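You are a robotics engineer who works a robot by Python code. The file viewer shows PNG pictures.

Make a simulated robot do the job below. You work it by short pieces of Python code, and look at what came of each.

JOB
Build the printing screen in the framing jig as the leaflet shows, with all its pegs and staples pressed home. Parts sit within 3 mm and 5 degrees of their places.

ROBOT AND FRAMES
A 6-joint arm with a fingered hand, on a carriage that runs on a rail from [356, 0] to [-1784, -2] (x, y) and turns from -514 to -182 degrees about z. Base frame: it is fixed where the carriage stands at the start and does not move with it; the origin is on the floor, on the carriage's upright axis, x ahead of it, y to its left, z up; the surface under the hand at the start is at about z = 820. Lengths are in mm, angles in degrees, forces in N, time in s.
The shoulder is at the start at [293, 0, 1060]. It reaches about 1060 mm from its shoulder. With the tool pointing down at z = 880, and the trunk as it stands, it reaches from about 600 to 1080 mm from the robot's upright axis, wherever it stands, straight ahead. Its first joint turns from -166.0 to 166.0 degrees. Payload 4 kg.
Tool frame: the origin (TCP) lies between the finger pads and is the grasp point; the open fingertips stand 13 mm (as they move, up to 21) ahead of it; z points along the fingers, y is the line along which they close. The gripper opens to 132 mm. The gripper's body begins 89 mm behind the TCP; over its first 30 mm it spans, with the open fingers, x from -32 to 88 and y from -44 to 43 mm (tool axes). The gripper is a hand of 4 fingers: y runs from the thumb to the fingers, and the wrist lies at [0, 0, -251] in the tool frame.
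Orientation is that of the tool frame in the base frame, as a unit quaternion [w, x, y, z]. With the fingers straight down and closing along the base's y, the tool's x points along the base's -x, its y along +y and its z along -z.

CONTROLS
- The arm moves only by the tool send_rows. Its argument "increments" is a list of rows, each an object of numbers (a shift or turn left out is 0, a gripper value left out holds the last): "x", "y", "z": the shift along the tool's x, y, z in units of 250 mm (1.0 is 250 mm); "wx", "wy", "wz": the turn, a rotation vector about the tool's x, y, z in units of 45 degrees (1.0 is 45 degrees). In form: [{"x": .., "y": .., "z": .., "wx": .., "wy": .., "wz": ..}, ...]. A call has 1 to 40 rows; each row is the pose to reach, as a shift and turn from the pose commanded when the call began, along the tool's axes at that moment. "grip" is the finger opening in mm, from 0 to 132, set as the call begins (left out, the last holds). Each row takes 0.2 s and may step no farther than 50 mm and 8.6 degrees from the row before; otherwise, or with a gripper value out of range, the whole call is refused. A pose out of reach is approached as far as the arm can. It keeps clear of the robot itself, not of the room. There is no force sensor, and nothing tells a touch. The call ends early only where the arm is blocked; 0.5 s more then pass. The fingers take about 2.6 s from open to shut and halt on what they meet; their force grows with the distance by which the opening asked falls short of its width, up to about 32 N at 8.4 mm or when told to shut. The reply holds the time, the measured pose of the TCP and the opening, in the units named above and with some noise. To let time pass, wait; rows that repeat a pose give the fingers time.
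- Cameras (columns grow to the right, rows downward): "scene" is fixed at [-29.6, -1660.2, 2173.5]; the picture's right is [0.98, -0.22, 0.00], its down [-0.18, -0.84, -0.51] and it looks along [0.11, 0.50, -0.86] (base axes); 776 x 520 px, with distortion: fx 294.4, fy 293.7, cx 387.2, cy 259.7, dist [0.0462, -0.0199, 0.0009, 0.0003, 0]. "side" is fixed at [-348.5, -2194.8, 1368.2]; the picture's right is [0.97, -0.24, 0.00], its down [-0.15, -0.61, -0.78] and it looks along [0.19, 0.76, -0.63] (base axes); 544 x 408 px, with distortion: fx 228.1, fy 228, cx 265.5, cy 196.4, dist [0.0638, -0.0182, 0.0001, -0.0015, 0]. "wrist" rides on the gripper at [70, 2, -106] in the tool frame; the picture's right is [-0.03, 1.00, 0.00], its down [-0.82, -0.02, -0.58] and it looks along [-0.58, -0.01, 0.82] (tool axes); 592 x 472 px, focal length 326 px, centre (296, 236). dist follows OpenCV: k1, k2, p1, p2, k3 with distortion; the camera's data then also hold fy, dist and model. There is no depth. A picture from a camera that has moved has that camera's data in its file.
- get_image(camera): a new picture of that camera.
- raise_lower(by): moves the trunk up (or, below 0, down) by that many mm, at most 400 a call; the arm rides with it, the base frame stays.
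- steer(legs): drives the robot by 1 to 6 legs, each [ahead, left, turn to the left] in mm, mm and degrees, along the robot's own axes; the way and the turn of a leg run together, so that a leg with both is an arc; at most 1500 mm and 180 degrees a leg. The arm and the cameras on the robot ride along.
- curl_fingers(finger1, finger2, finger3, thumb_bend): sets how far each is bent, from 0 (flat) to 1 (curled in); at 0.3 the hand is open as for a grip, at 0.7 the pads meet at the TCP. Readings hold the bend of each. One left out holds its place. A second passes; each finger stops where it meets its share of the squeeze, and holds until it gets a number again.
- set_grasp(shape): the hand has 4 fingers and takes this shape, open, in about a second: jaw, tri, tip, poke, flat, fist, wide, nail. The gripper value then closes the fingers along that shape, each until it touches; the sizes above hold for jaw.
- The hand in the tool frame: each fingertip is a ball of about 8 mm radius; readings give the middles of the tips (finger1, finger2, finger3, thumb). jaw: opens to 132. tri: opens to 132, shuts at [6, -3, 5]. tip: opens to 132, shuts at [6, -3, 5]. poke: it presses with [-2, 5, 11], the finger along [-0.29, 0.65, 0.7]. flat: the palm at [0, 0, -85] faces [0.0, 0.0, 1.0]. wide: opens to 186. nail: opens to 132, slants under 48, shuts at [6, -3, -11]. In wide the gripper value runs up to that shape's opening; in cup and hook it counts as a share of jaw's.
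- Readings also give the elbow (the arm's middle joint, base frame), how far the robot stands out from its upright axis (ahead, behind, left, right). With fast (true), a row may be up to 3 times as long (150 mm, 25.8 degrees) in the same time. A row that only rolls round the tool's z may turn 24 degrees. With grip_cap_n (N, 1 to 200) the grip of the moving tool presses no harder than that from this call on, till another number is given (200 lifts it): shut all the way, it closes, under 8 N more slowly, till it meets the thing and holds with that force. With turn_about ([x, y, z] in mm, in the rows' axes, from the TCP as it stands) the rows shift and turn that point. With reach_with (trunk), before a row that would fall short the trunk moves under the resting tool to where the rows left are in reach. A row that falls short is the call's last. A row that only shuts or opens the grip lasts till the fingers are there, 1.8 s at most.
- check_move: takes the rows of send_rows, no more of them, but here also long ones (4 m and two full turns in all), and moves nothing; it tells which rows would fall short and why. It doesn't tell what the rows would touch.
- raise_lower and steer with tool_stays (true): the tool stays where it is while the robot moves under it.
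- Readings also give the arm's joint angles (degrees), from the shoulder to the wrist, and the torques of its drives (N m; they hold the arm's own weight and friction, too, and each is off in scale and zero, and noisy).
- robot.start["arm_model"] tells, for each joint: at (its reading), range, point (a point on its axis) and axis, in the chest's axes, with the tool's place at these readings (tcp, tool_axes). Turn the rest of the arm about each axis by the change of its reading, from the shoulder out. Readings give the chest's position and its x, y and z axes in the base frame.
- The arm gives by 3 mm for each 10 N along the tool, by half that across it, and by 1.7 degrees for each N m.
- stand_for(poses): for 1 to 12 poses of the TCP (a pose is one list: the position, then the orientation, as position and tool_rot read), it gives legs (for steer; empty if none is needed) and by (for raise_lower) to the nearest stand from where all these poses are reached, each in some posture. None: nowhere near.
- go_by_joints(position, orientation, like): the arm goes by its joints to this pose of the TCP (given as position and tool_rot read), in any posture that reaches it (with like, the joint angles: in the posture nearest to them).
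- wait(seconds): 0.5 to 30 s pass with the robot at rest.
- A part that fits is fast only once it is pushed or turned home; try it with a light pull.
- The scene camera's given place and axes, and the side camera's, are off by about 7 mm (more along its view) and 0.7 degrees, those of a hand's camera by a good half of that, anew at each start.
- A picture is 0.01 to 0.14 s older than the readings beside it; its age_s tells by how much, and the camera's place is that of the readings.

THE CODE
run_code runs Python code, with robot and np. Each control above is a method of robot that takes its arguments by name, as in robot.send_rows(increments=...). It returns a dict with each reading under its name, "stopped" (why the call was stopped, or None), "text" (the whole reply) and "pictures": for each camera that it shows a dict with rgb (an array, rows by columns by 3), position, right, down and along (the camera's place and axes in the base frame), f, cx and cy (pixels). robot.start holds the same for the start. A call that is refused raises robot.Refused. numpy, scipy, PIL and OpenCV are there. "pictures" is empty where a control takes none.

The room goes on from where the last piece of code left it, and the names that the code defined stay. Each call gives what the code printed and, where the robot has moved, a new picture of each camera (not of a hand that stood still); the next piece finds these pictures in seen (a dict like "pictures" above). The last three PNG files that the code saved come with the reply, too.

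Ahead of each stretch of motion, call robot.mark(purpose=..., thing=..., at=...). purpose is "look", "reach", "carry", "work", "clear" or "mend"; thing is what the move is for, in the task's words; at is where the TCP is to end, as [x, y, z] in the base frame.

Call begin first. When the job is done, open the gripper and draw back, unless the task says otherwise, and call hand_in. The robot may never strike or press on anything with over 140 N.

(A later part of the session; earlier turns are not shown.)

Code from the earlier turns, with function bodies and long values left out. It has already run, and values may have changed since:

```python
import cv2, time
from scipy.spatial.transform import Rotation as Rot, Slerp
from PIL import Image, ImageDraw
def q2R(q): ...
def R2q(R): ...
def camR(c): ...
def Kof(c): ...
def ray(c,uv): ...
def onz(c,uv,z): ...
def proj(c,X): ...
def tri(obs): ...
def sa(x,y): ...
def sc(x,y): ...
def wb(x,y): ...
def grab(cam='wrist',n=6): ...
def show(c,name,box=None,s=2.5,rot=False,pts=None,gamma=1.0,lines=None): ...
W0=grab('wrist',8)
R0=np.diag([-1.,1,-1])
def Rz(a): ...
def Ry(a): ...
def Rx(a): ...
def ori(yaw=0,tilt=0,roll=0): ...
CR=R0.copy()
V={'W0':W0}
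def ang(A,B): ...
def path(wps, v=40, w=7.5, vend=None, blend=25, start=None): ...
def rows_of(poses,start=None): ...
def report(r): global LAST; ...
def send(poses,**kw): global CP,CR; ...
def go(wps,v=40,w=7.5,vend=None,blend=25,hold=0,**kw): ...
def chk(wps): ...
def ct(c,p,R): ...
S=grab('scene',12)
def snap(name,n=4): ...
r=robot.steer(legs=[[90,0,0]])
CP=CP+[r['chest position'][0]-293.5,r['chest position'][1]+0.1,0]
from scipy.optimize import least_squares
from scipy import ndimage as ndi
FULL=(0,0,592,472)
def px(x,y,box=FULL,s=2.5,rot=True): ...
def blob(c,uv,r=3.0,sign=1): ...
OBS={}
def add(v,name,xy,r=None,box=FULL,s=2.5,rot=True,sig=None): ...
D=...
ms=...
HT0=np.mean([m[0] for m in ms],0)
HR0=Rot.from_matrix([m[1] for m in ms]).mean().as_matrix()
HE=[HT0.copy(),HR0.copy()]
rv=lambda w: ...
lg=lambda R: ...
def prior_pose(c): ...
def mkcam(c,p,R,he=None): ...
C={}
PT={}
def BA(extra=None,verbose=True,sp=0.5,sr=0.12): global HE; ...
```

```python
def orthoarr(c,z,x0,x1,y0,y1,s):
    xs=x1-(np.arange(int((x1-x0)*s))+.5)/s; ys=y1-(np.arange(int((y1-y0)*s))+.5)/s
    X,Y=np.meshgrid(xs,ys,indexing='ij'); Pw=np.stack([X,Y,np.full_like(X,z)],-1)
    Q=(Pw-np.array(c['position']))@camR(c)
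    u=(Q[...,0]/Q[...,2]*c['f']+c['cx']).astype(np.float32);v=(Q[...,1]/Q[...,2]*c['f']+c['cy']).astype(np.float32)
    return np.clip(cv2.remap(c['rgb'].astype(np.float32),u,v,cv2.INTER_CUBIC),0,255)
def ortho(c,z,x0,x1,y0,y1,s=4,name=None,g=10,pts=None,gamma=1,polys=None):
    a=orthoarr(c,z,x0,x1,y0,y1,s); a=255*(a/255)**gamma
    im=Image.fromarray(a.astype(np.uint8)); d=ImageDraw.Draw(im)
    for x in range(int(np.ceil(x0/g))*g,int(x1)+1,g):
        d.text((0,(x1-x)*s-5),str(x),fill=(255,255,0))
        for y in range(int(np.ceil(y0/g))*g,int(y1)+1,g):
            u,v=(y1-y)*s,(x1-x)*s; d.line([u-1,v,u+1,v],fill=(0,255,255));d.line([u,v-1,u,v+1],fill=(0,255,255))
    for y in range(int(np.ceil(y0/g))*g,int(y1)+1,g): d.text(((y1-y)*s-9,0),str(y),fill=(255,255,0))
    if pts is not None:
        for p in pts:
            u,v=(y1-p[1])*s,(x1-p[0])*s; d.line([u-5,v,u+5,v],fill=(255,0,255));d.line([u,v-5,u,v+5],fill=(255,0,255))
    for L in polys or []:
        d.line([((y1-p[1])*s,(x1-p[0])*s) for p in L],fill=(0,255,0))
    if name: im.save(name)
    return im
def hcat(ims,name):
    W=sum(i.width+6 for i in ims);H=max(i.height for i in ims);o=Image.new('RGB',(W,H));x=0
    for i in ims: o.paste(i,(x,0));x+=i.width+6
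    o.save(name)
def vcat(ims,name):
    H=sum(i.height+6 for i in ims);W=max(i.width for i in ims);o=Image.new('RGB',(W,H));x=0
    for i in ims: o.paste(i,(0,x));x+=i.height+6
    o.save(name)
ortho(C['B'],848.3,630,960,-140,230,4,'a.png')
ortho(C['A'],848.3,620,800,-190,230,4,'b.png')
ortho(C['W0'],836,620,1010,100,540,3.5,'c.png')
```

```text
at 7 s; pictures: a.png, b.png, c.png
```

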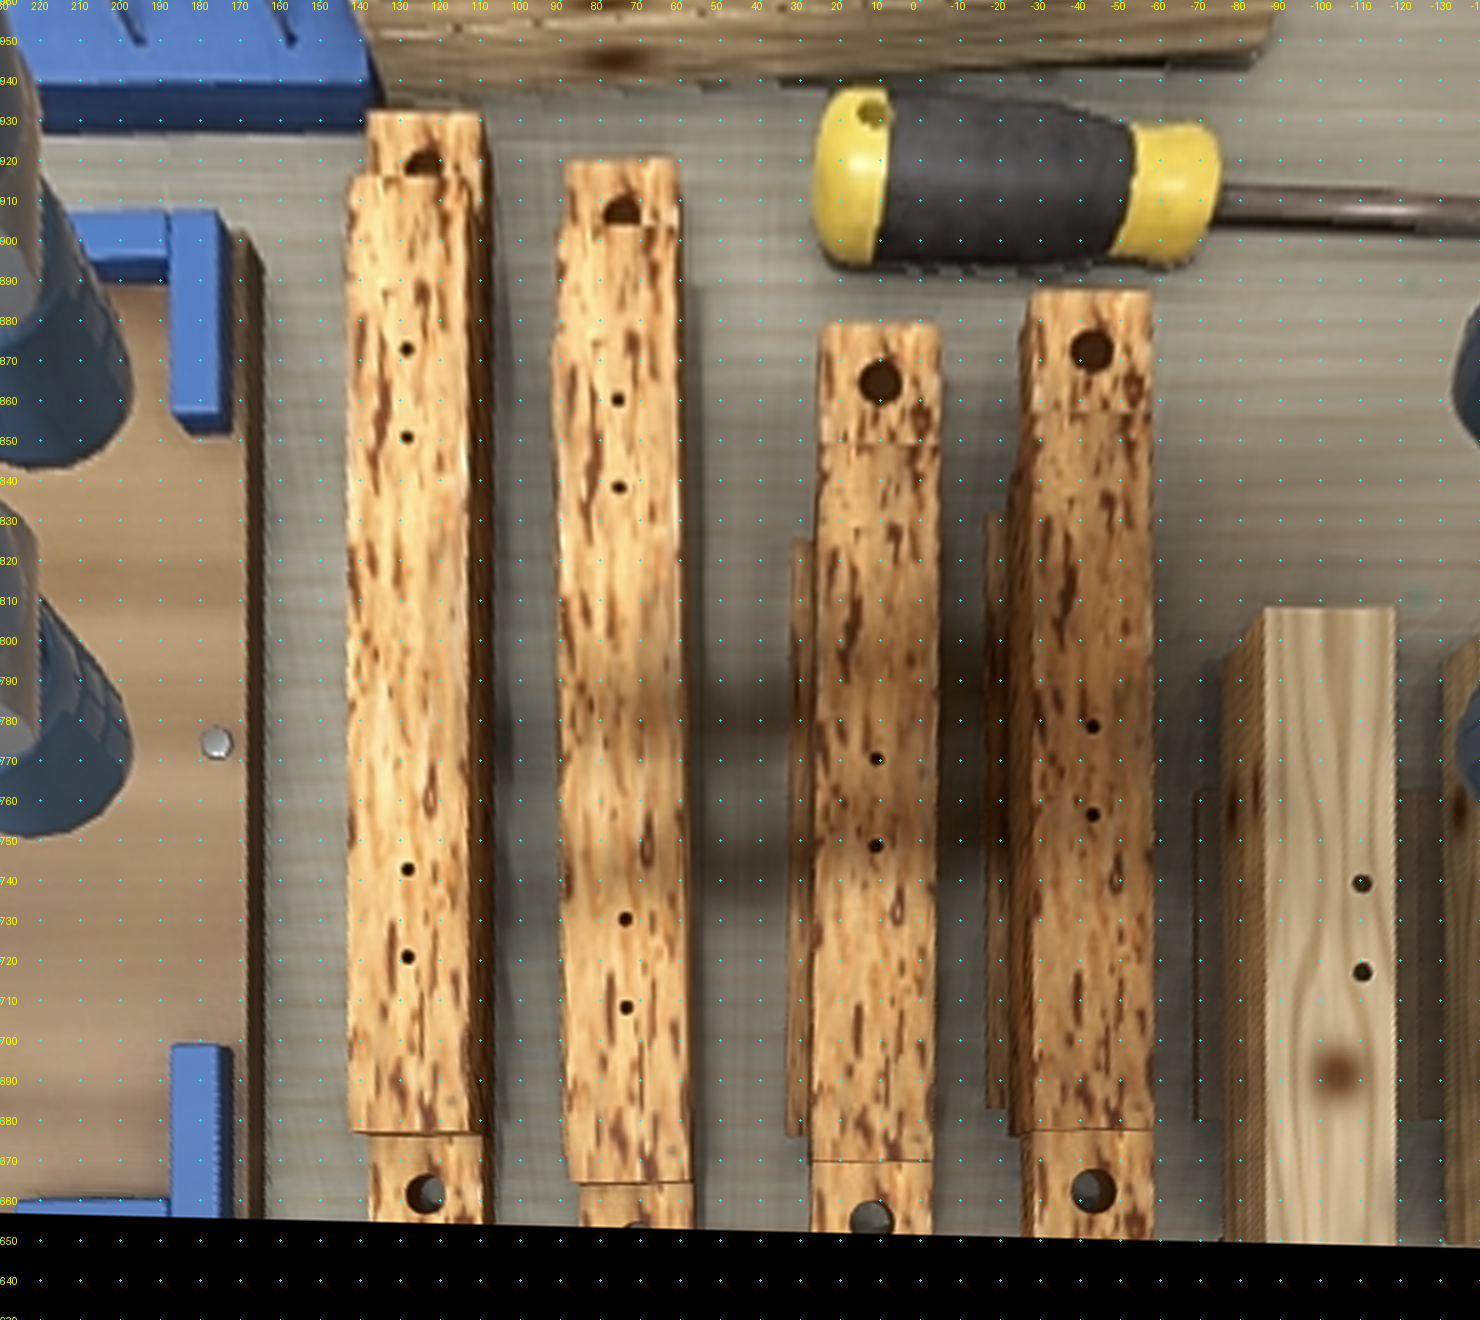

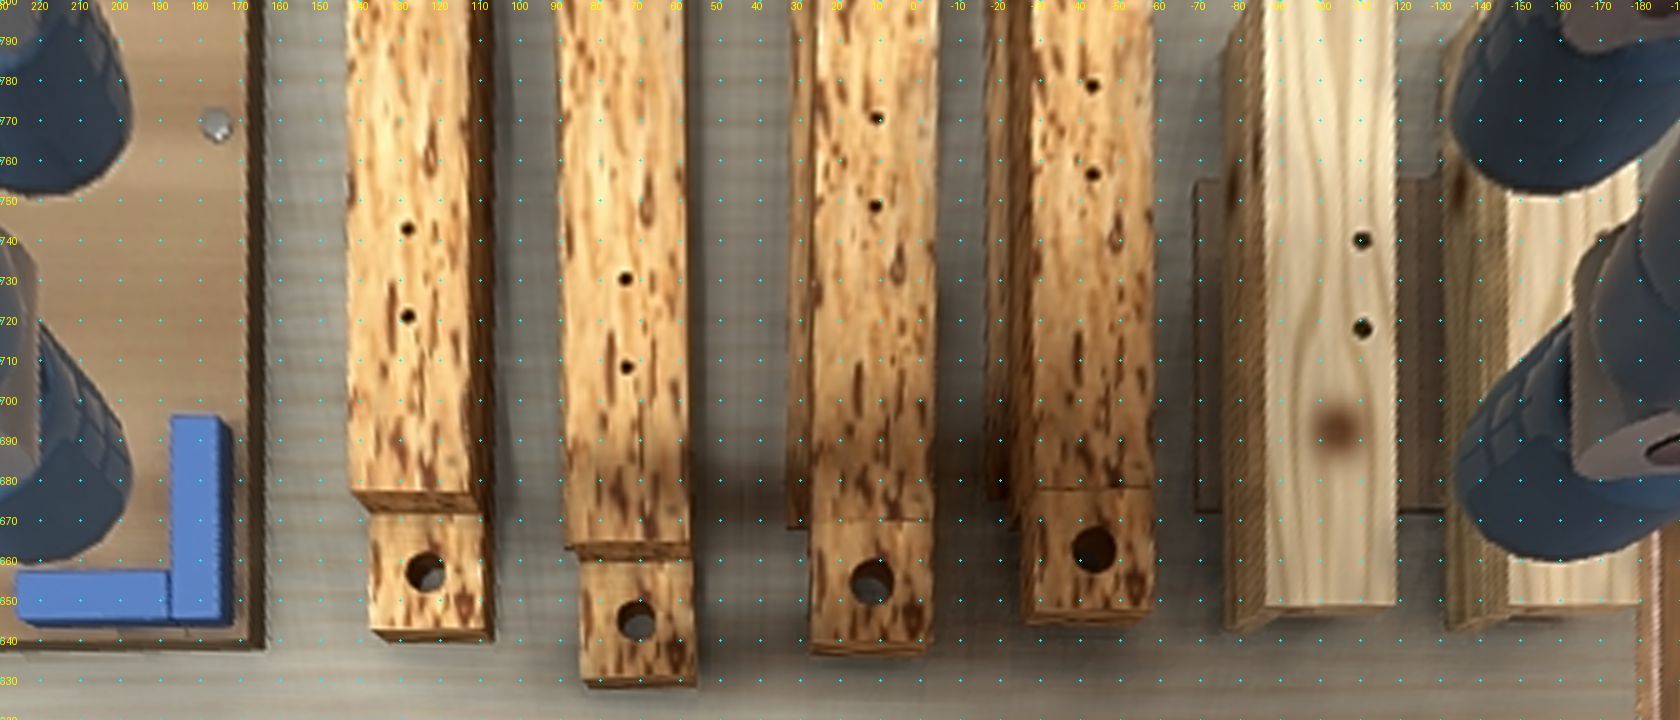

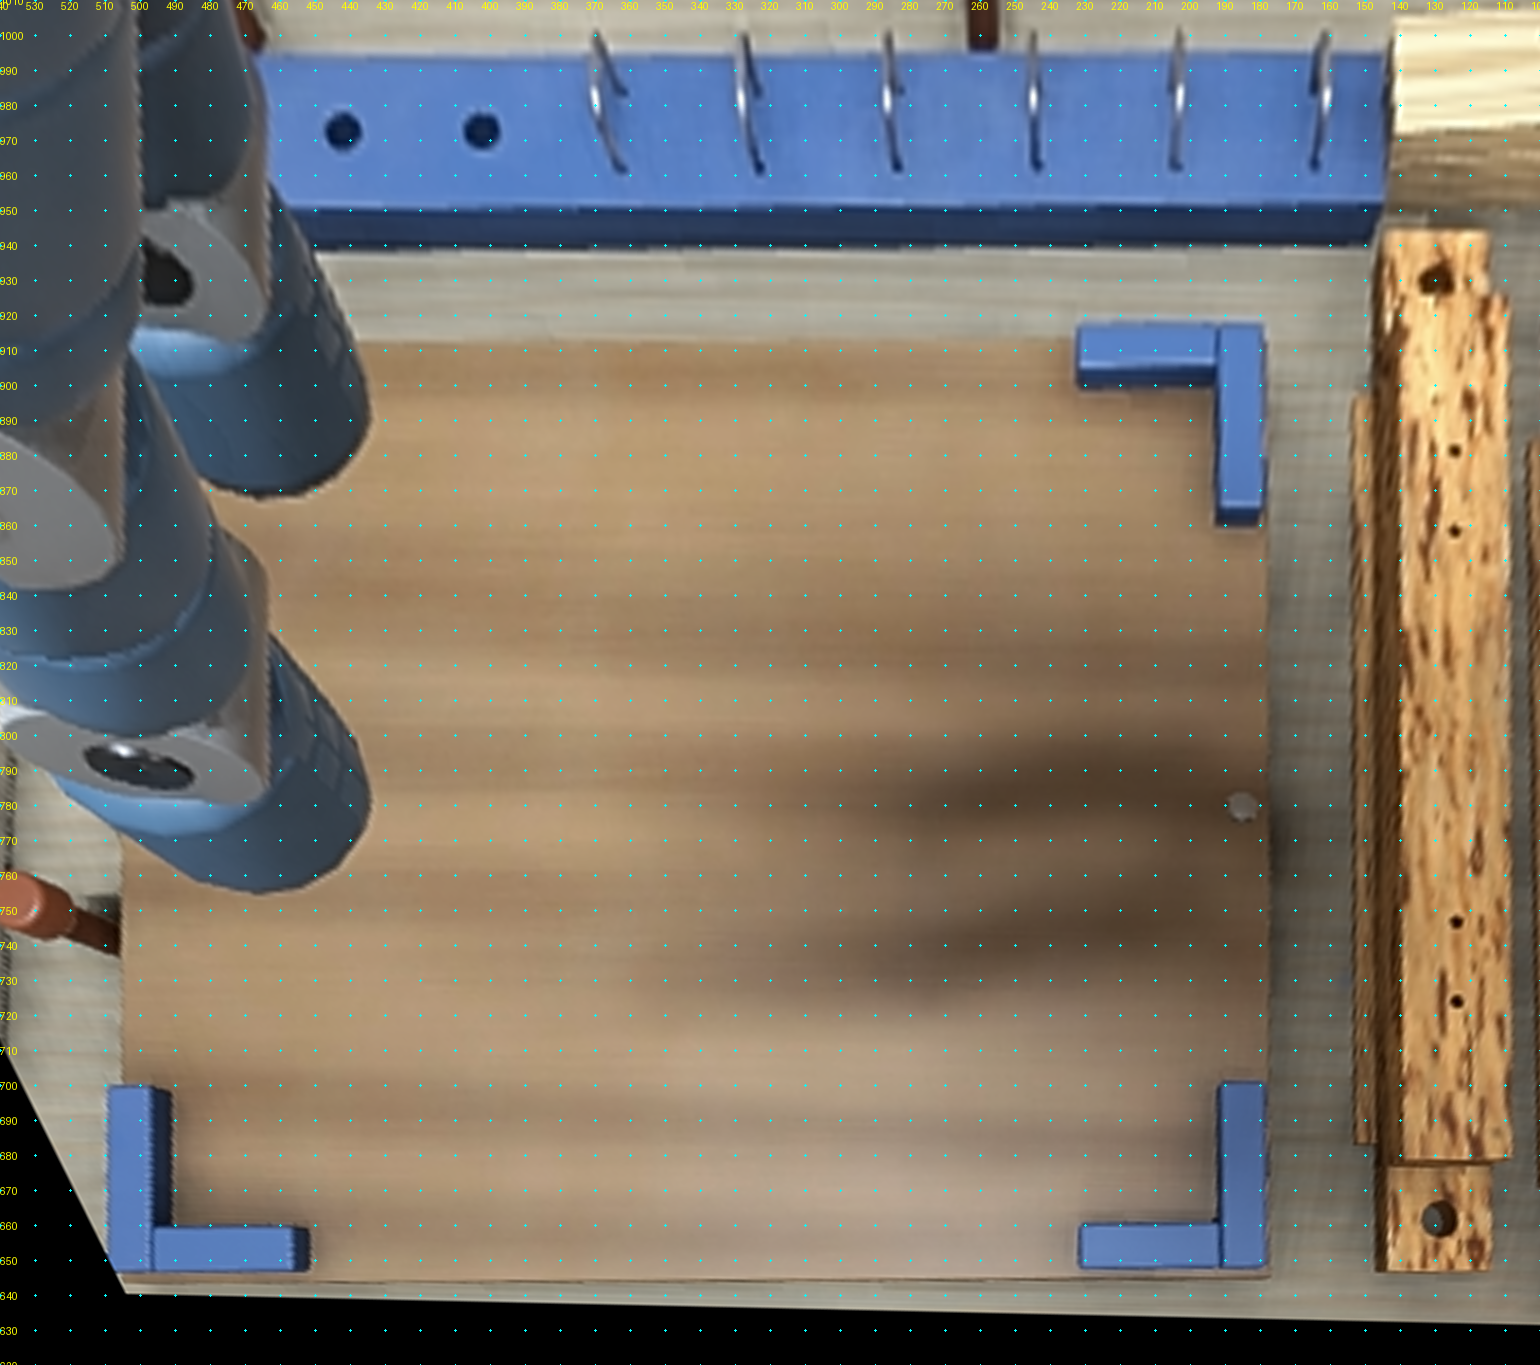

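```python
zz=838
hcat([ortho(C[v],zz,638,708,170,240,8) for v in ['W0','A','B']],'a.png')
hcat([ortho(C[v],zz,852,922,170,240,8) for v in ['W0','A','B']],'b.png')
hcat([ortho(C['W0'],zz,638,708,445,515,8)],'c.png')
```

```text
at 7 s; pictures: a.png, b.png, c.png
```

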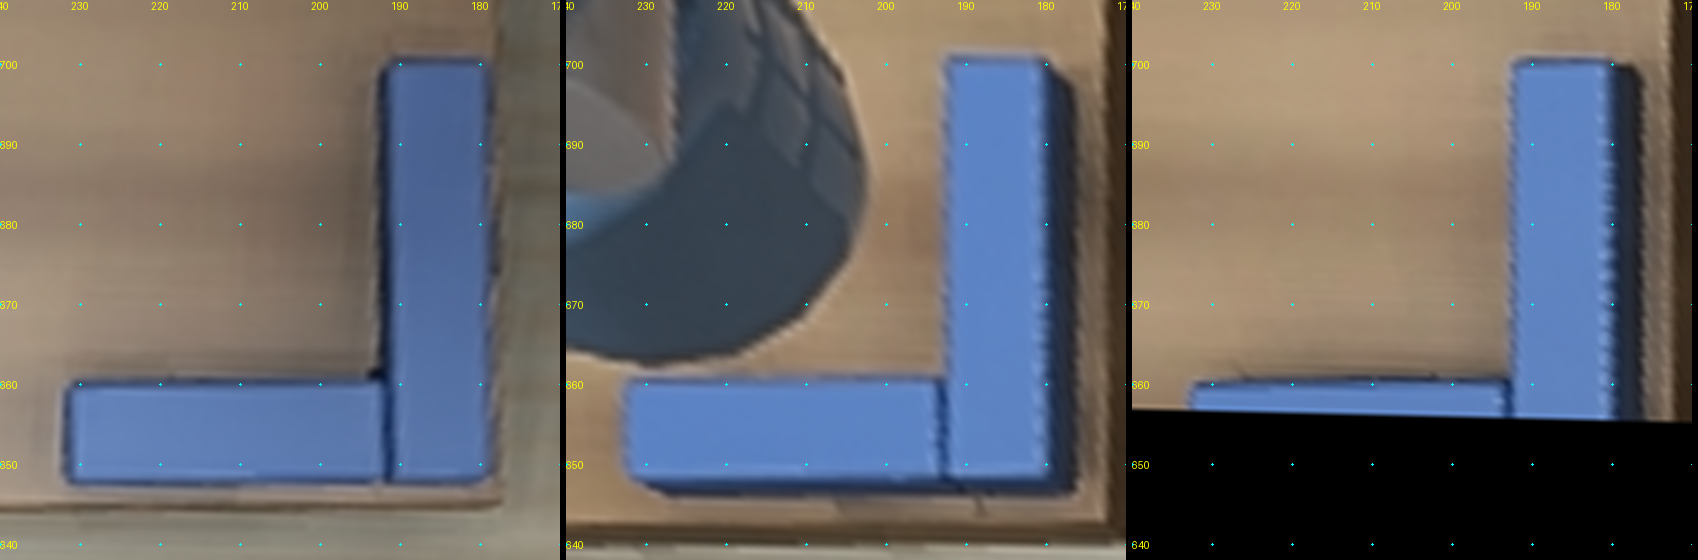

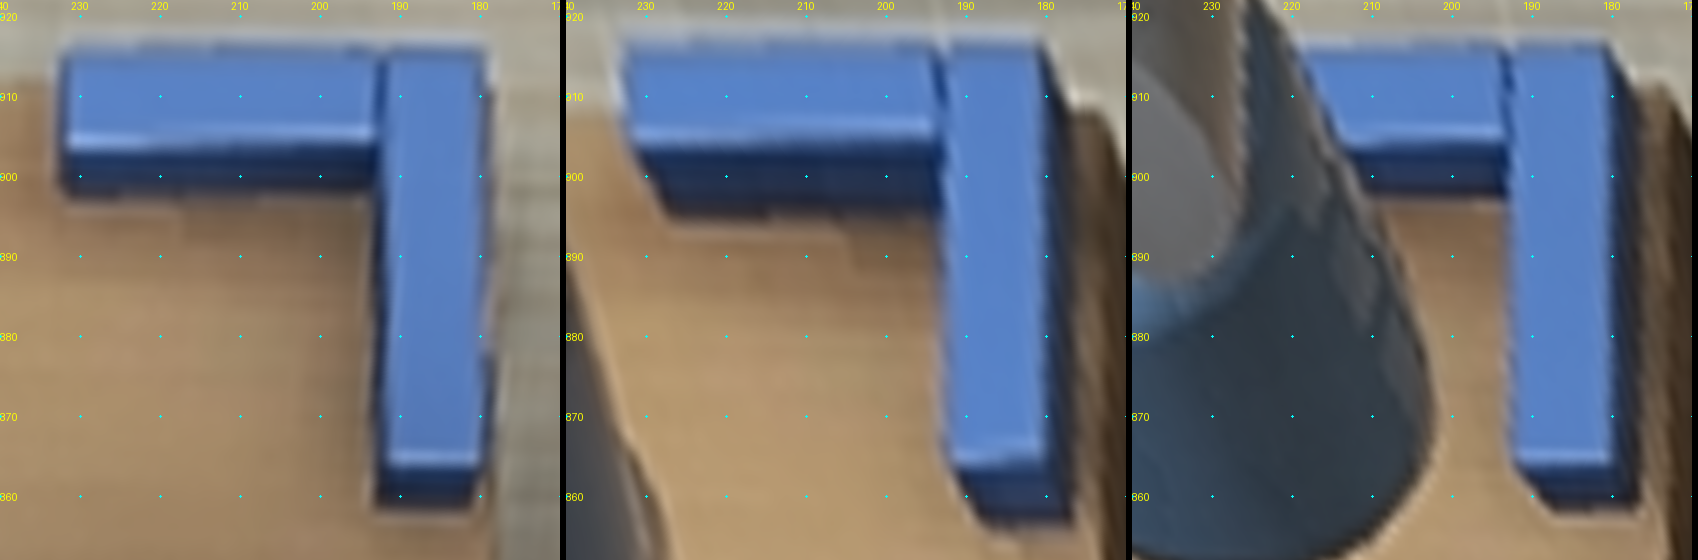

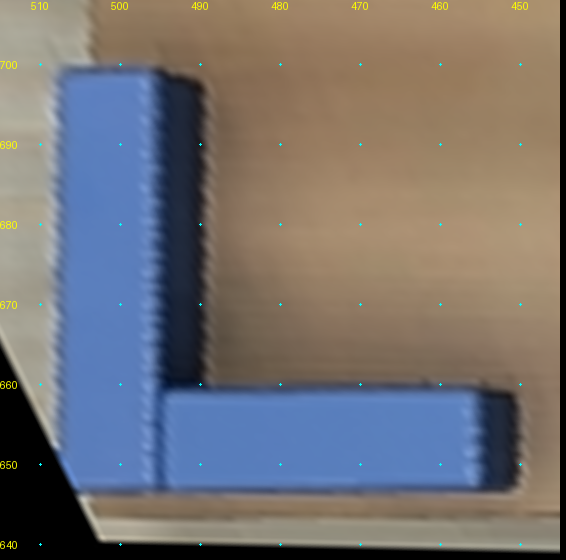

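```python
CP=CP+[0.4,-0.3,0]
robot.mark(purpose='reach',thing='first long frame bar',at=[796.8,128.1,850])
r=go([([796.8,128.1,905],ori(0.13))],v=25,grip=40,hold=1)
print(r['fingertips'],r['bend'])
snap('C1')
show(V['C1'],'a.png',rot=True)
```

```text
t 9.3 cmd [796.8 128.1 905. ] meas-cmd [1.4 0.  0.2] rot [-0.    0.34 -0.24] grip 36.2 stopped None
  joints [-17.1, 20.5, 0.0, 124.8, 0.3, 34.8, -73.1] torq [0.46, -18.13, -1.26, -6.28, -0.07, -0.04, -0.02]
[[17.9, 22.8, 3.9], [-18.0, 22.3, 3.8], [-17.8, -22.0, 4.1], [18.3, -26.0, 3.9]] [0.62, 0.62, 0.62, 0.58]
C1 cam in cmd tool [  68.7     1.96 -105.7 ] [-0.22  0.18  0.24]
at 9 s; pictures: scene, wrist, side, a.png
```

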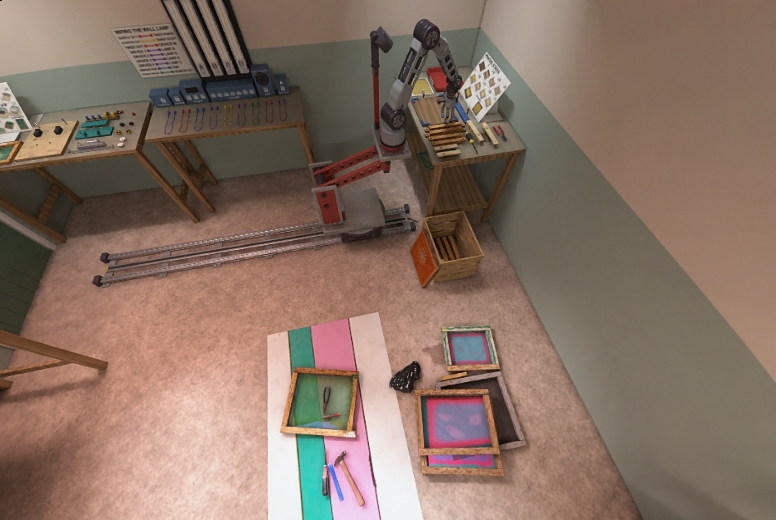

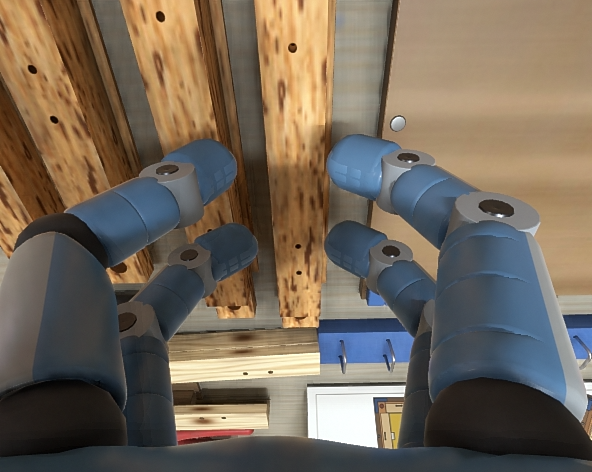

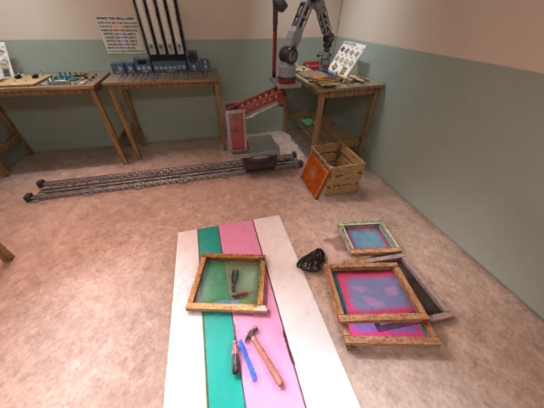

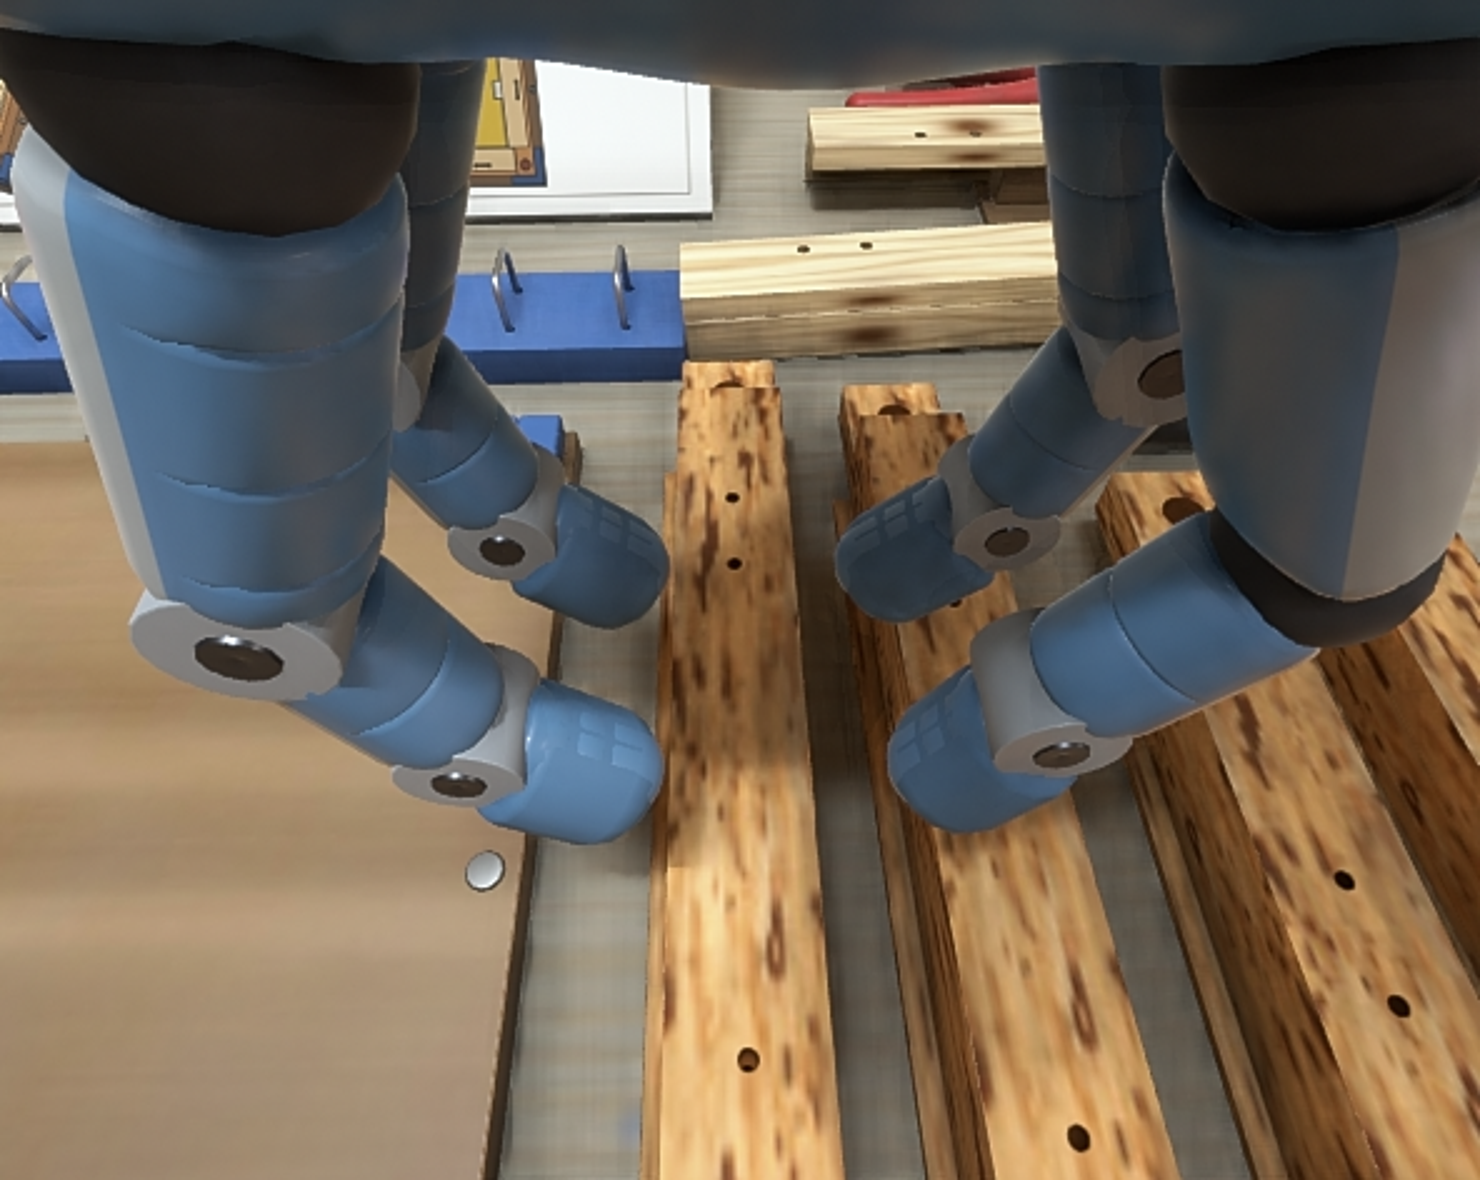

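```python
def toolcam(off=(0,0,0)):
    return dict(position=HE[0]+off,right=HE[1][:,0],down=HE[1][:,1],along=HE[1][:,2],f=326.2,cx=296,cy=236)
def onplane(c,uv,ax,val):
    d=ray(c,uv)[0];p=np.array(c['position']);return p+d*(val-p[ax])/d[ax]
print('distal hub',tri([(toolcam(),px(460,785)),(toolcam((36,0,0)),px(502,550))]))
for n,xy,x in [('f1 dist',(460,785),27),('f1 mid',(238,657),28),('th dist',(1061,755),27),('f3 dist',(1007,541),-9),('f3 mid',(1165,375),-8),('open f1 dist',(174,773),27),('open f1 mid',(95,627),28),('open th',(1355,745),27)]:
    print(n,onplane(toolcam(),px(*xy),0,x))
def circ(c,X,rad):
    X=np.array(X,float);d=X-c['position'];d/=np.linalg.norm(d);a=np.cross(d,[0,1,0]);a/=np.linalg.norm(a);b=np.cross(d,a)
    t=np.linspace(0,2*np.pi,40);return proj(c,X+rad*(np.cos(t)[:,None]*a+np.sin(t)[:,None]*b))
show(V['C1'],'a.png',(130,110,460,320),s=5,rot=True,lines=[circ(toolcam(),f,8) for f in r['fingertips']])
show(V['B'],'b.png',(0,110,592,320),s=3,rot=True,lines=[circ(toolcam(),f,8) for f in V['B']['r']['fingertips']])
for n,xy,rr in [('B1b',(748,1059),6),('B1c',(734,563),4),('B1d',(732,497),4),('B2b',(1078,1137),7),('B3a',(1398,1005),7),('B3b',(1344,880),7),('L1a',(803,248),3.5),('L1b',(866,245),3.5),('L2a',(920,134),3),('scr',(484,871),None)]:
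    add('C1',n,xy,rr)
OBS[('C1','B1b')]=(px(748,1060),.4)
BA()
```

```text
distal hub (array([ 31.36,  35.22, -12.46]), [array([0.25, 0.02]), array([-0.2 , -0.04])])
f1 dist [27.   38.86 -1.78]
f1 mid [ 28.    50.37 -37.58]
th dist [ 27.   -40.55  -7.42]
f3 dist [ -9.   -41.35  -6.96]
f3 mid [ -8.   -51.56 -40.29]
open f1 dist [27.   73.6  -7.78]
open f1 mid [ 28.    60.53 -43.36]
open th [ 27.   -78.5   -8.58]
HE delta [-0.01  0.    0.    0.02 -0.16 -0.16] sd [2.5  2.5  2.5  0.16 0.16 0.15] rms 0.12300434242156107
A [-0.22  0.34  0.12  0.04 -0.    0.  ] vs cmd [-1.26 -0.13 -0.39] [0.12 0.1  0.02]
B [ 0.34 -0.1  -0.19 -0.01 -0.01 -0.  ] vs cmd [ 0.87 -0.34  0.04] [ 0.08  0.15 -0.03]
C1 [-0.09 -0.16 -0.06  0.03 -0.02  0.02] vs cmd [ 0.77 -0.31 -0.23] [ 0.09  0.15 -0.14]
W0 [-0.04 -0.07  0.12 -0.06  0.    0.01] vs cmd [-0.25 -0.07 -0.19] [-0.08 -0.    0.05]
at 9 s; pictures: a.png, b.png
```

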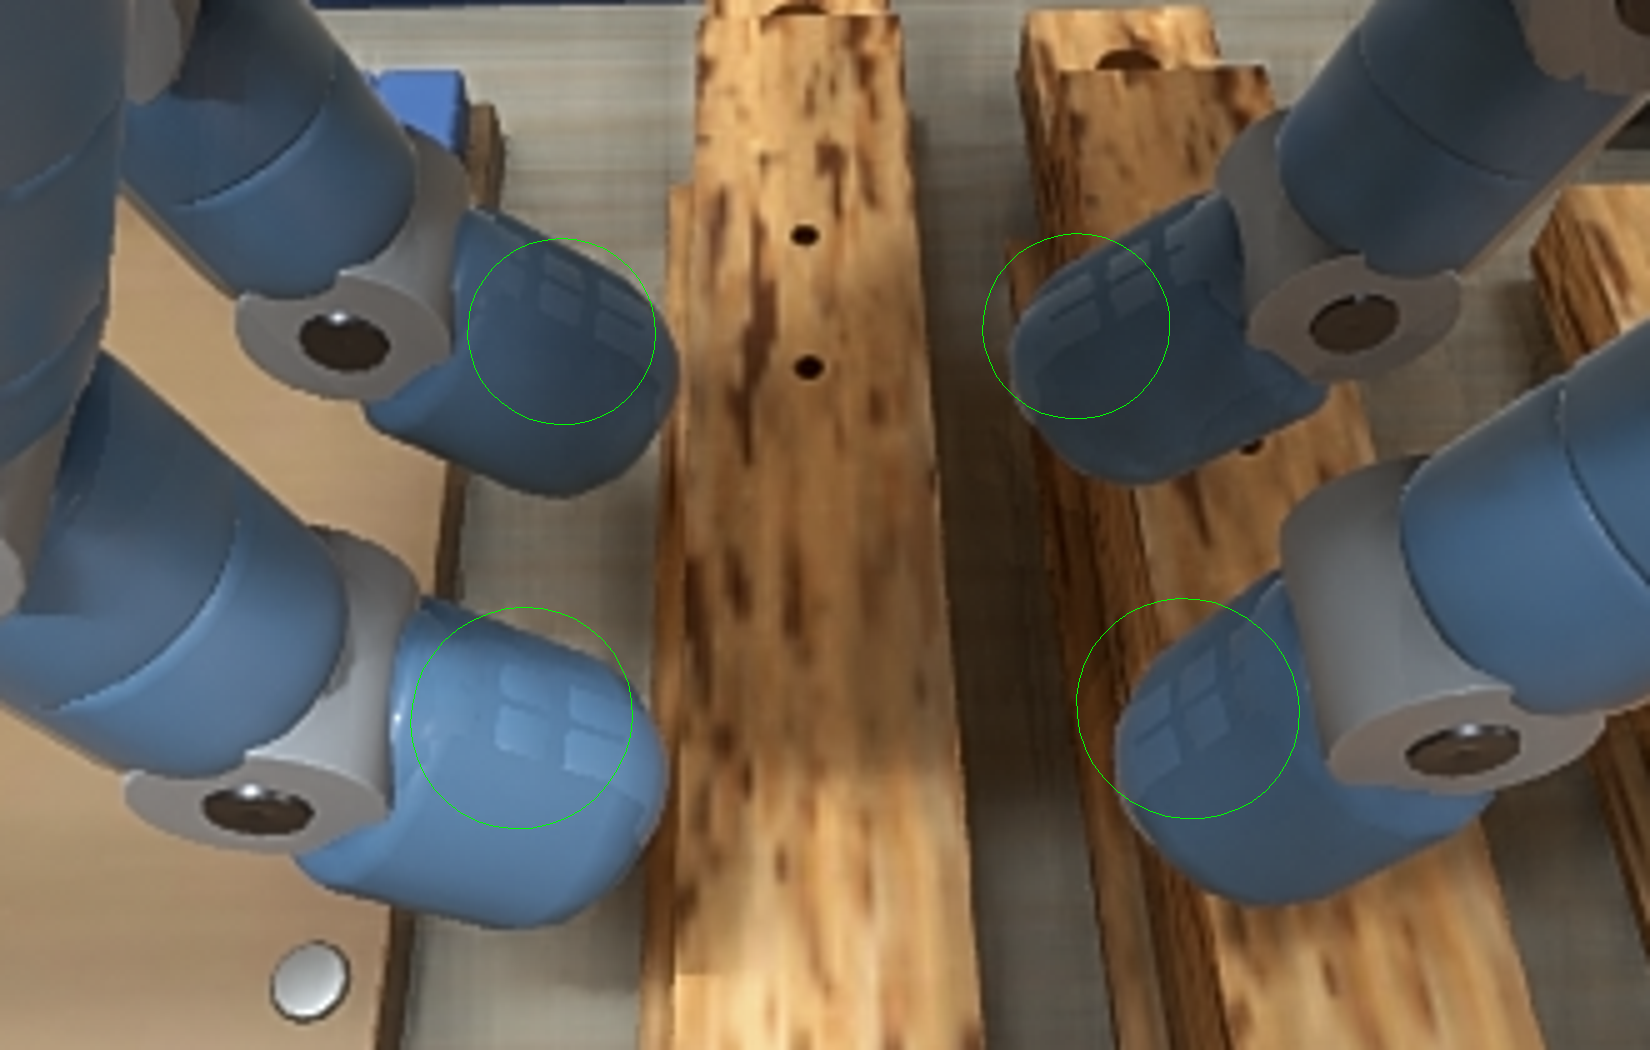

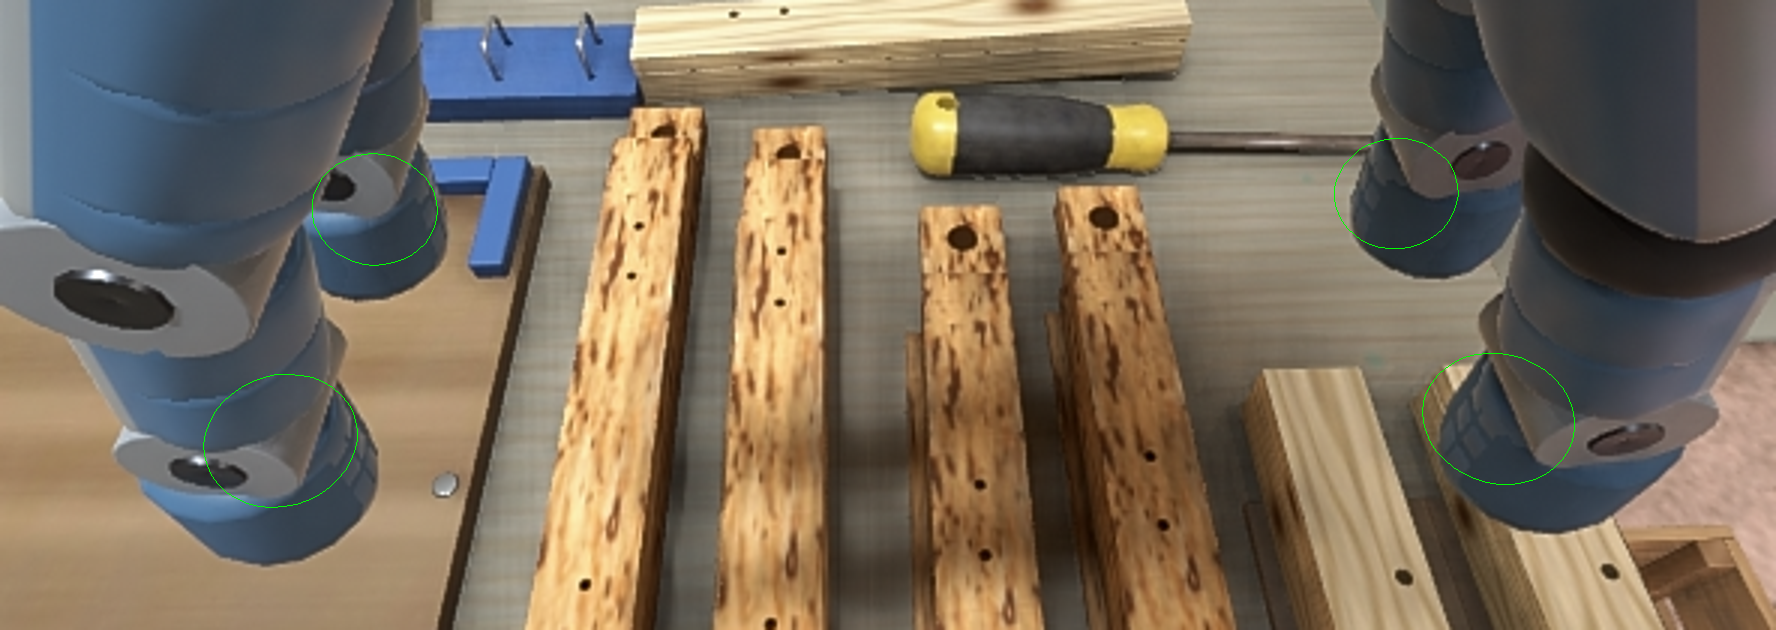

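```python
def pri_f(X,he):
    d=he[0]-HT0
    return [(d[1]-2.3)/0.4,(d@HR0[:,2])/1.0,(d@HR0[:,1]-3.9)/1.0]
BA(pri_f)
def barpose(ns,xs):
    A=np.array([PT[n] for n in ns]); xs=np.array(xs,float)
    M=np.c_[np.ones(len(xs)),xs]; k=np.linalg.lstsq(M,A,rcond=None)[0]
    return k[0],np.degrees(np.arctan2(k[1,1],k[1,0])),np.linalg.norm(k[1]),np.degrees(k[1,2])
LX=[-76,-54,54,76]
for b in ['B1','B2']: print(barpose([b+k for k in 'abcd'],LX))
c,yw,_,_=barpose(['B1'+k for k in 'abcd'],LX)
r=go([([c[0]-0.8,c[1]+0.3,868],ori(yw))],v=20,grip=46,hold=1)
print(r['fingertips'],r['bend'])
snap('C2')
show(V['C2'],'a.png',rot=True,lines=[circ(toolcam(),f,8) for f in r['fingertips']])
```

```text
HE delta [-2.8   2.24 -1.94  0.02 -0.16 -0.16] sd [0.93 0.39 0.93 0.16 0.16 0.15] rms 0.12299567607812092
A [-0.22  0.34  0.12  0.03 -0.    0.  ] vs cmd [-1.26 -0.13 -0.39] [0.12 0.1  0.02]
B [ 0.34 -0.1  -0.18 -0.01 -0.01 -0.  ] vs cmd [ 0.86 -0.34  0.04] [ 0.08  0.15 -0.03]
C1 [-0.08 -0.16 -0.06  0.03 -0.02  0.02] vs cmd [ 0.77 -0.31 -0.23] [ 0.09  0.15 -0.14]
W0 [-0.04 -0.07  0.12 -0.06  0.    0.01] vs cmd [-0.25 -0.07 -0.19] [-0.08 -0.    0.05]
(array([799.88, 130.78, 850.4 ]), np.float64(0.14263721447458028), np.float64(1.0011401088373122), np.float64(-0.13627416079911003))
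(array([787.25,  77.07, 850.42]), np.float64(0.8638581576391732), np.float64(0.99986064702246), np.float64(-0.04261840433815857))
t 10.4 cmd [799.08 131.08 868.  ] meas-cmd [ 0.72  0.32 -1.4 ] rot [-0.    0.34 -0.14] grip 45.3 stopped None
  joints [-17.6, 25.2, 0.0, 125.4, 0.4, 29.6, -72.7] torq [-0.32, -18.58, -1.45, -5.72, -0.14, -0.06, 0.04]
[[17.9, 31.1, 5.7], [-17.7, 31.4, 4.2], [-18.0, -30.7, 4.8], [17.7, -31.2, 5.2]] [0.56, 0.56, 0.56, 0.56]
C2 cam in cmd tool [  68.17    3.99 -106.2 ] [-0.16  0.26  0.3 ]
at 10 s; pictures: scene, wrist, side, a.png
```

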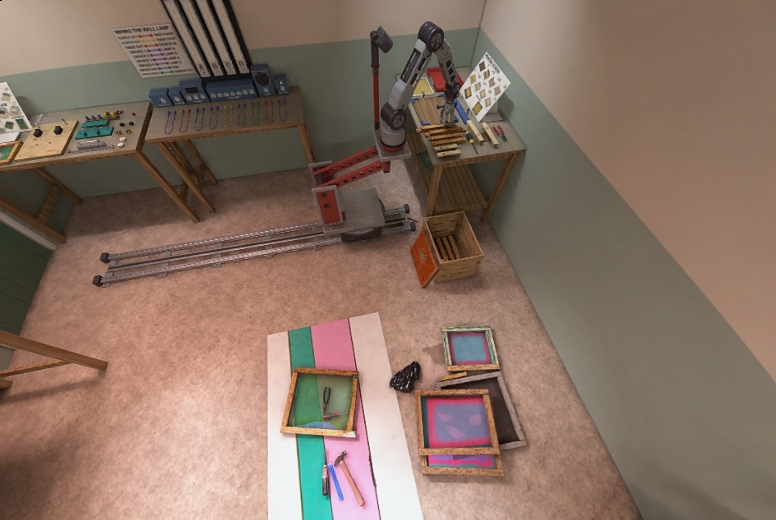

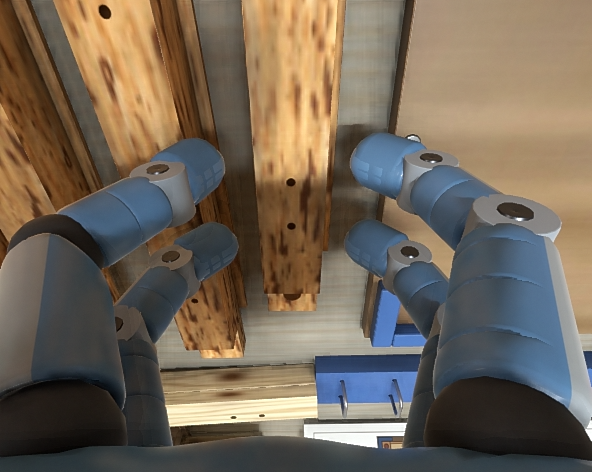

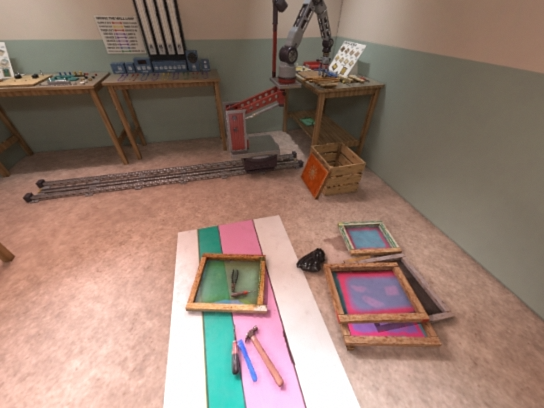

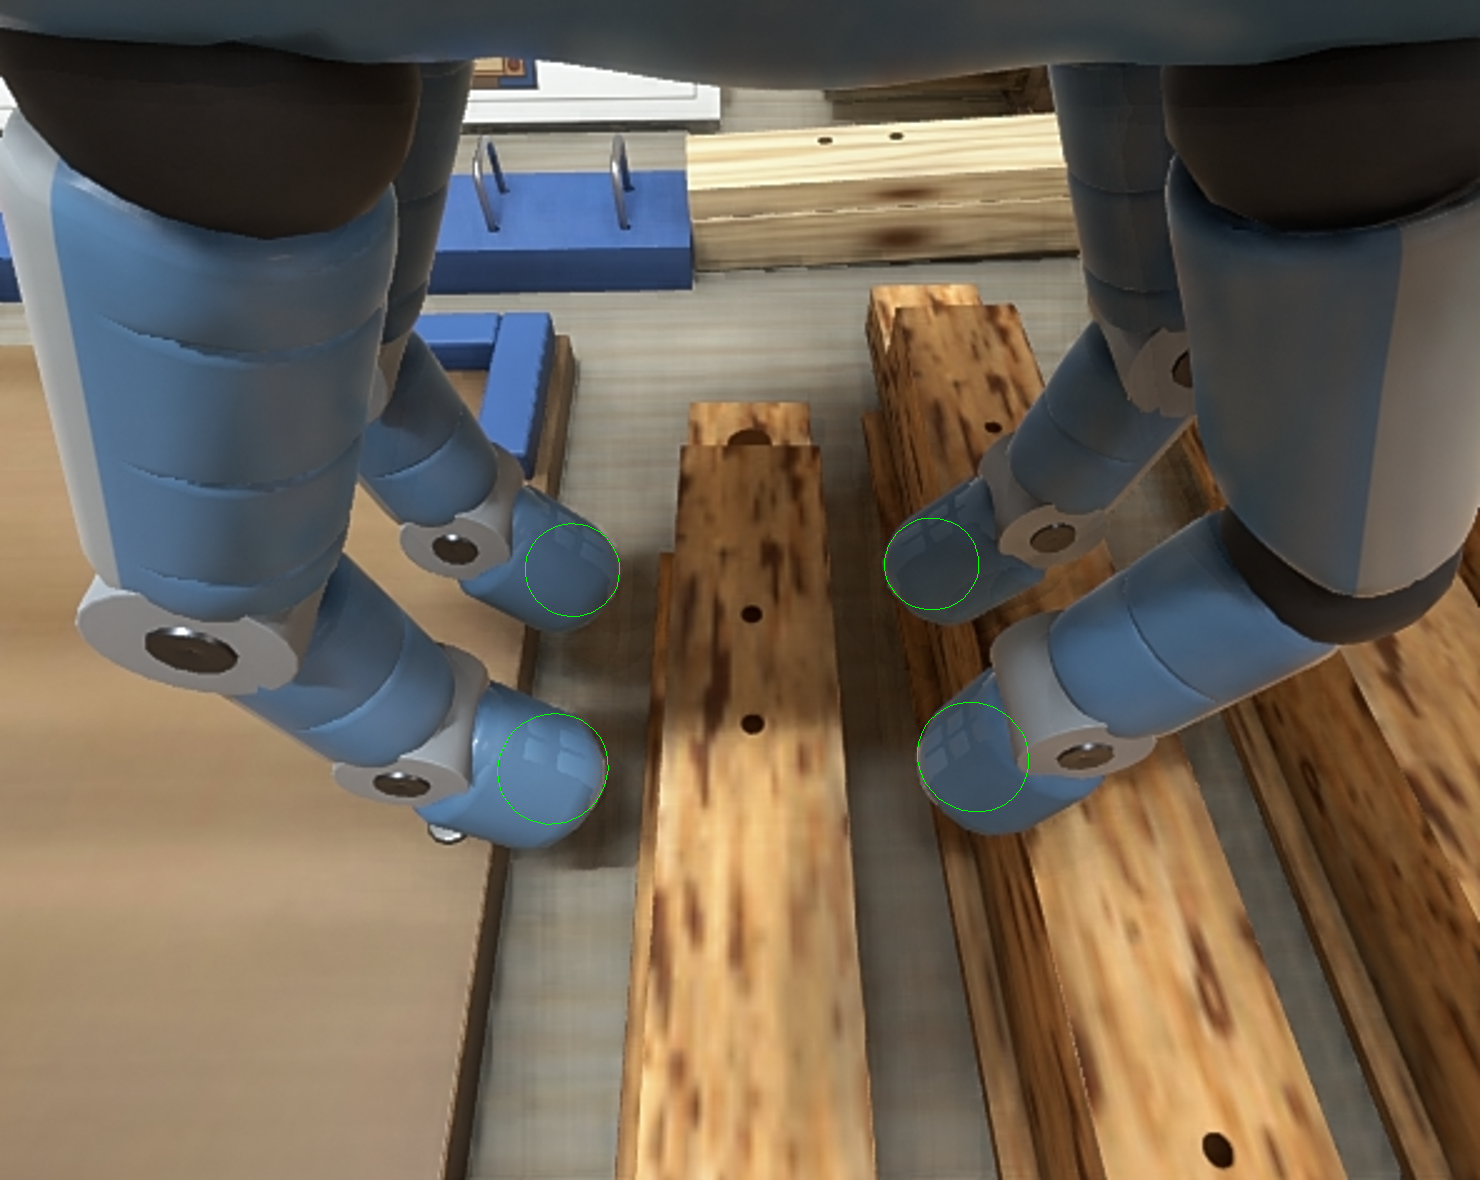

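```python
for n,xy,rr in [('B2b',(1217,1150),9),('B2d',(992,427),4),('L1a',(825,140),3.5),('L1b',(896,135),3.5)]:
    add('C2',n,xy,rr)
BA(pri_f)
for xy in [(751,614),(752,724)]: print(onz(C['C2'],blob(V['C2'],px(*xy),6),850.4))
for xy in [(681,446),(821,446)]: print(onz(C['C2'],px(*xy),850.4))
S1=grab('scene',12)
a=show(S,'a.png',(395,70,530,170),s=6);b=show(S1,'a.png',(395,70,530,170),s=6);hcat([a,b],'a.png')
```

```text
HE delta [-2.8   2.24 -1.94  0.04 -0.21 -0.15] sd [0.93 0.39 0.93 0.14 0.13 0.15] rms 0.12134501796419747
A [-0.17  0.37  0.12  0.03 -0.01  0.  ] vs cmd [-1.22 -0.1  -0.39] [0.12 0.09 0.02]
B [ 0.3  -0.09 -0.1  -0.01 -0.01 -0.  ] vs cmd [ 0.82 -0.33  0.12] [ 0.08  0.15 -0.03]
C1 [-0.08 -0.28  0.18  0.02 -0.03  0.02] vs cmd [ 0.78 -0.43  0.  ] [ 0.07  0.15 -0.14]
C2 [-0.02  0.16 -0.3   0.02  0.    0.  ] vs cmd [ 0.79  0.79 -0.84] [ 0.06  0.2  -0.14]
W0 [-0.04 -0.15  0.1  -0.08  0.01  0.  ] vs cmd [-0.25 -0.16 -0.21] [-0.09  0.    0.04]
[816.12 132.26 850.4 ]
[794.07 132.81 850.4 ]
[859.87 146.1  850.4 ]
[859.14 116.   850.4 ]
at 10 s; pictures: a.png
```

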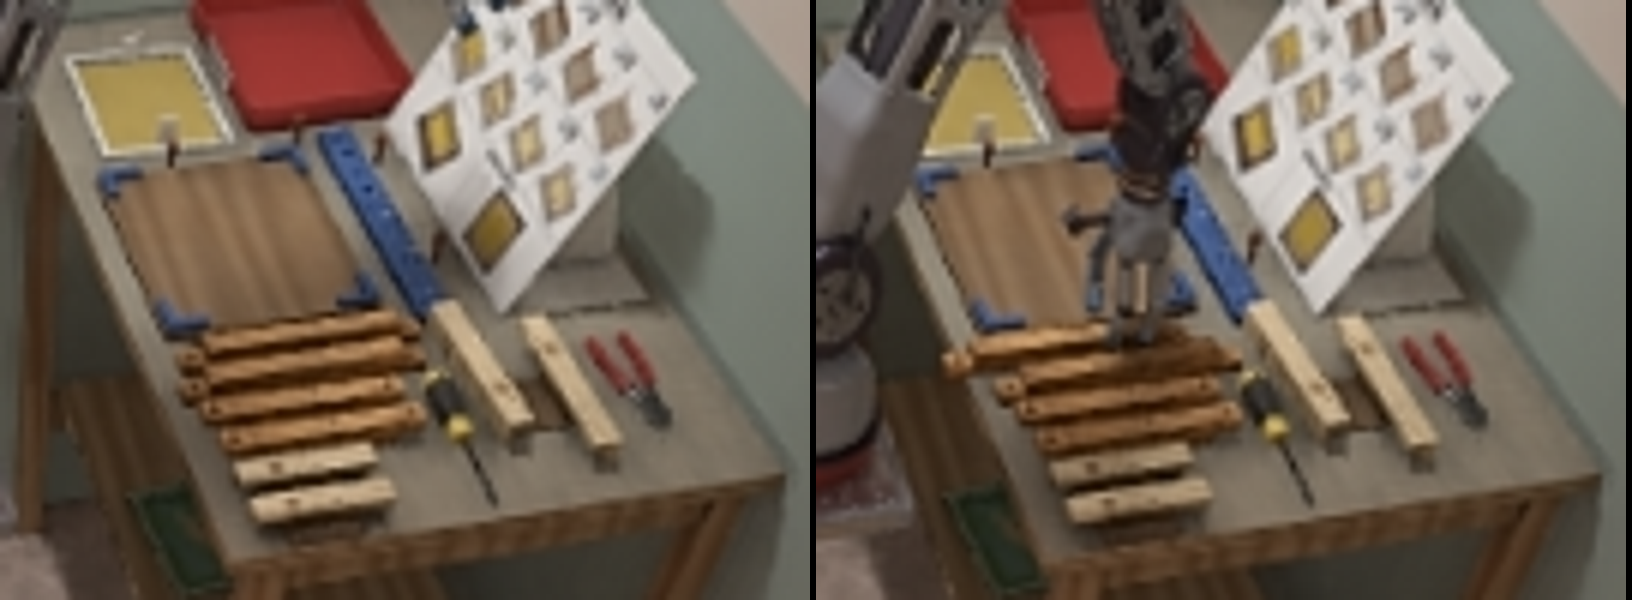

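```python
robot.mark(purpose='reach',thing='first long frame bar',at=[740,134.2,847])
r=go([([739.4,134.0,866],ori(-1.4))],v=20,grip=39,hold=1)
print(r['fingertips'],r['bend'])
snap('C3')
show(V['C3'],'a.png',rot=True,lines=[circ(toolcam(),f,8) for f in r['fingertips']])
```

```text
t 11.6 cmd [739.4 134.  866. ] meas-cmd [ 0.3  2.1 -1.3] rot [ 0.11 -0.   -0.09] grip 37.2 stopped None
  joints [-20.8, 20.7, 0.0, 134.7, 0.1, 24.4, -67.8] torq [0.48, -16.49, -1.34, -5.39, -0.11, 0.05, 0.0]
[[18.1, 27.2, 7.0], [-17.7, 27.2, 6.8], [-17.8, -27.1, 6.2], [18.1, -27.2, 4.3]] [0.58, 0.58, 0.58, 0.59]
C3 cam in cmd tool [  69.93    4.29 -105.9 ] [0.01 0.02 0.1 ]
at 12 s; pictures: scene, wrist, side, a.png
```

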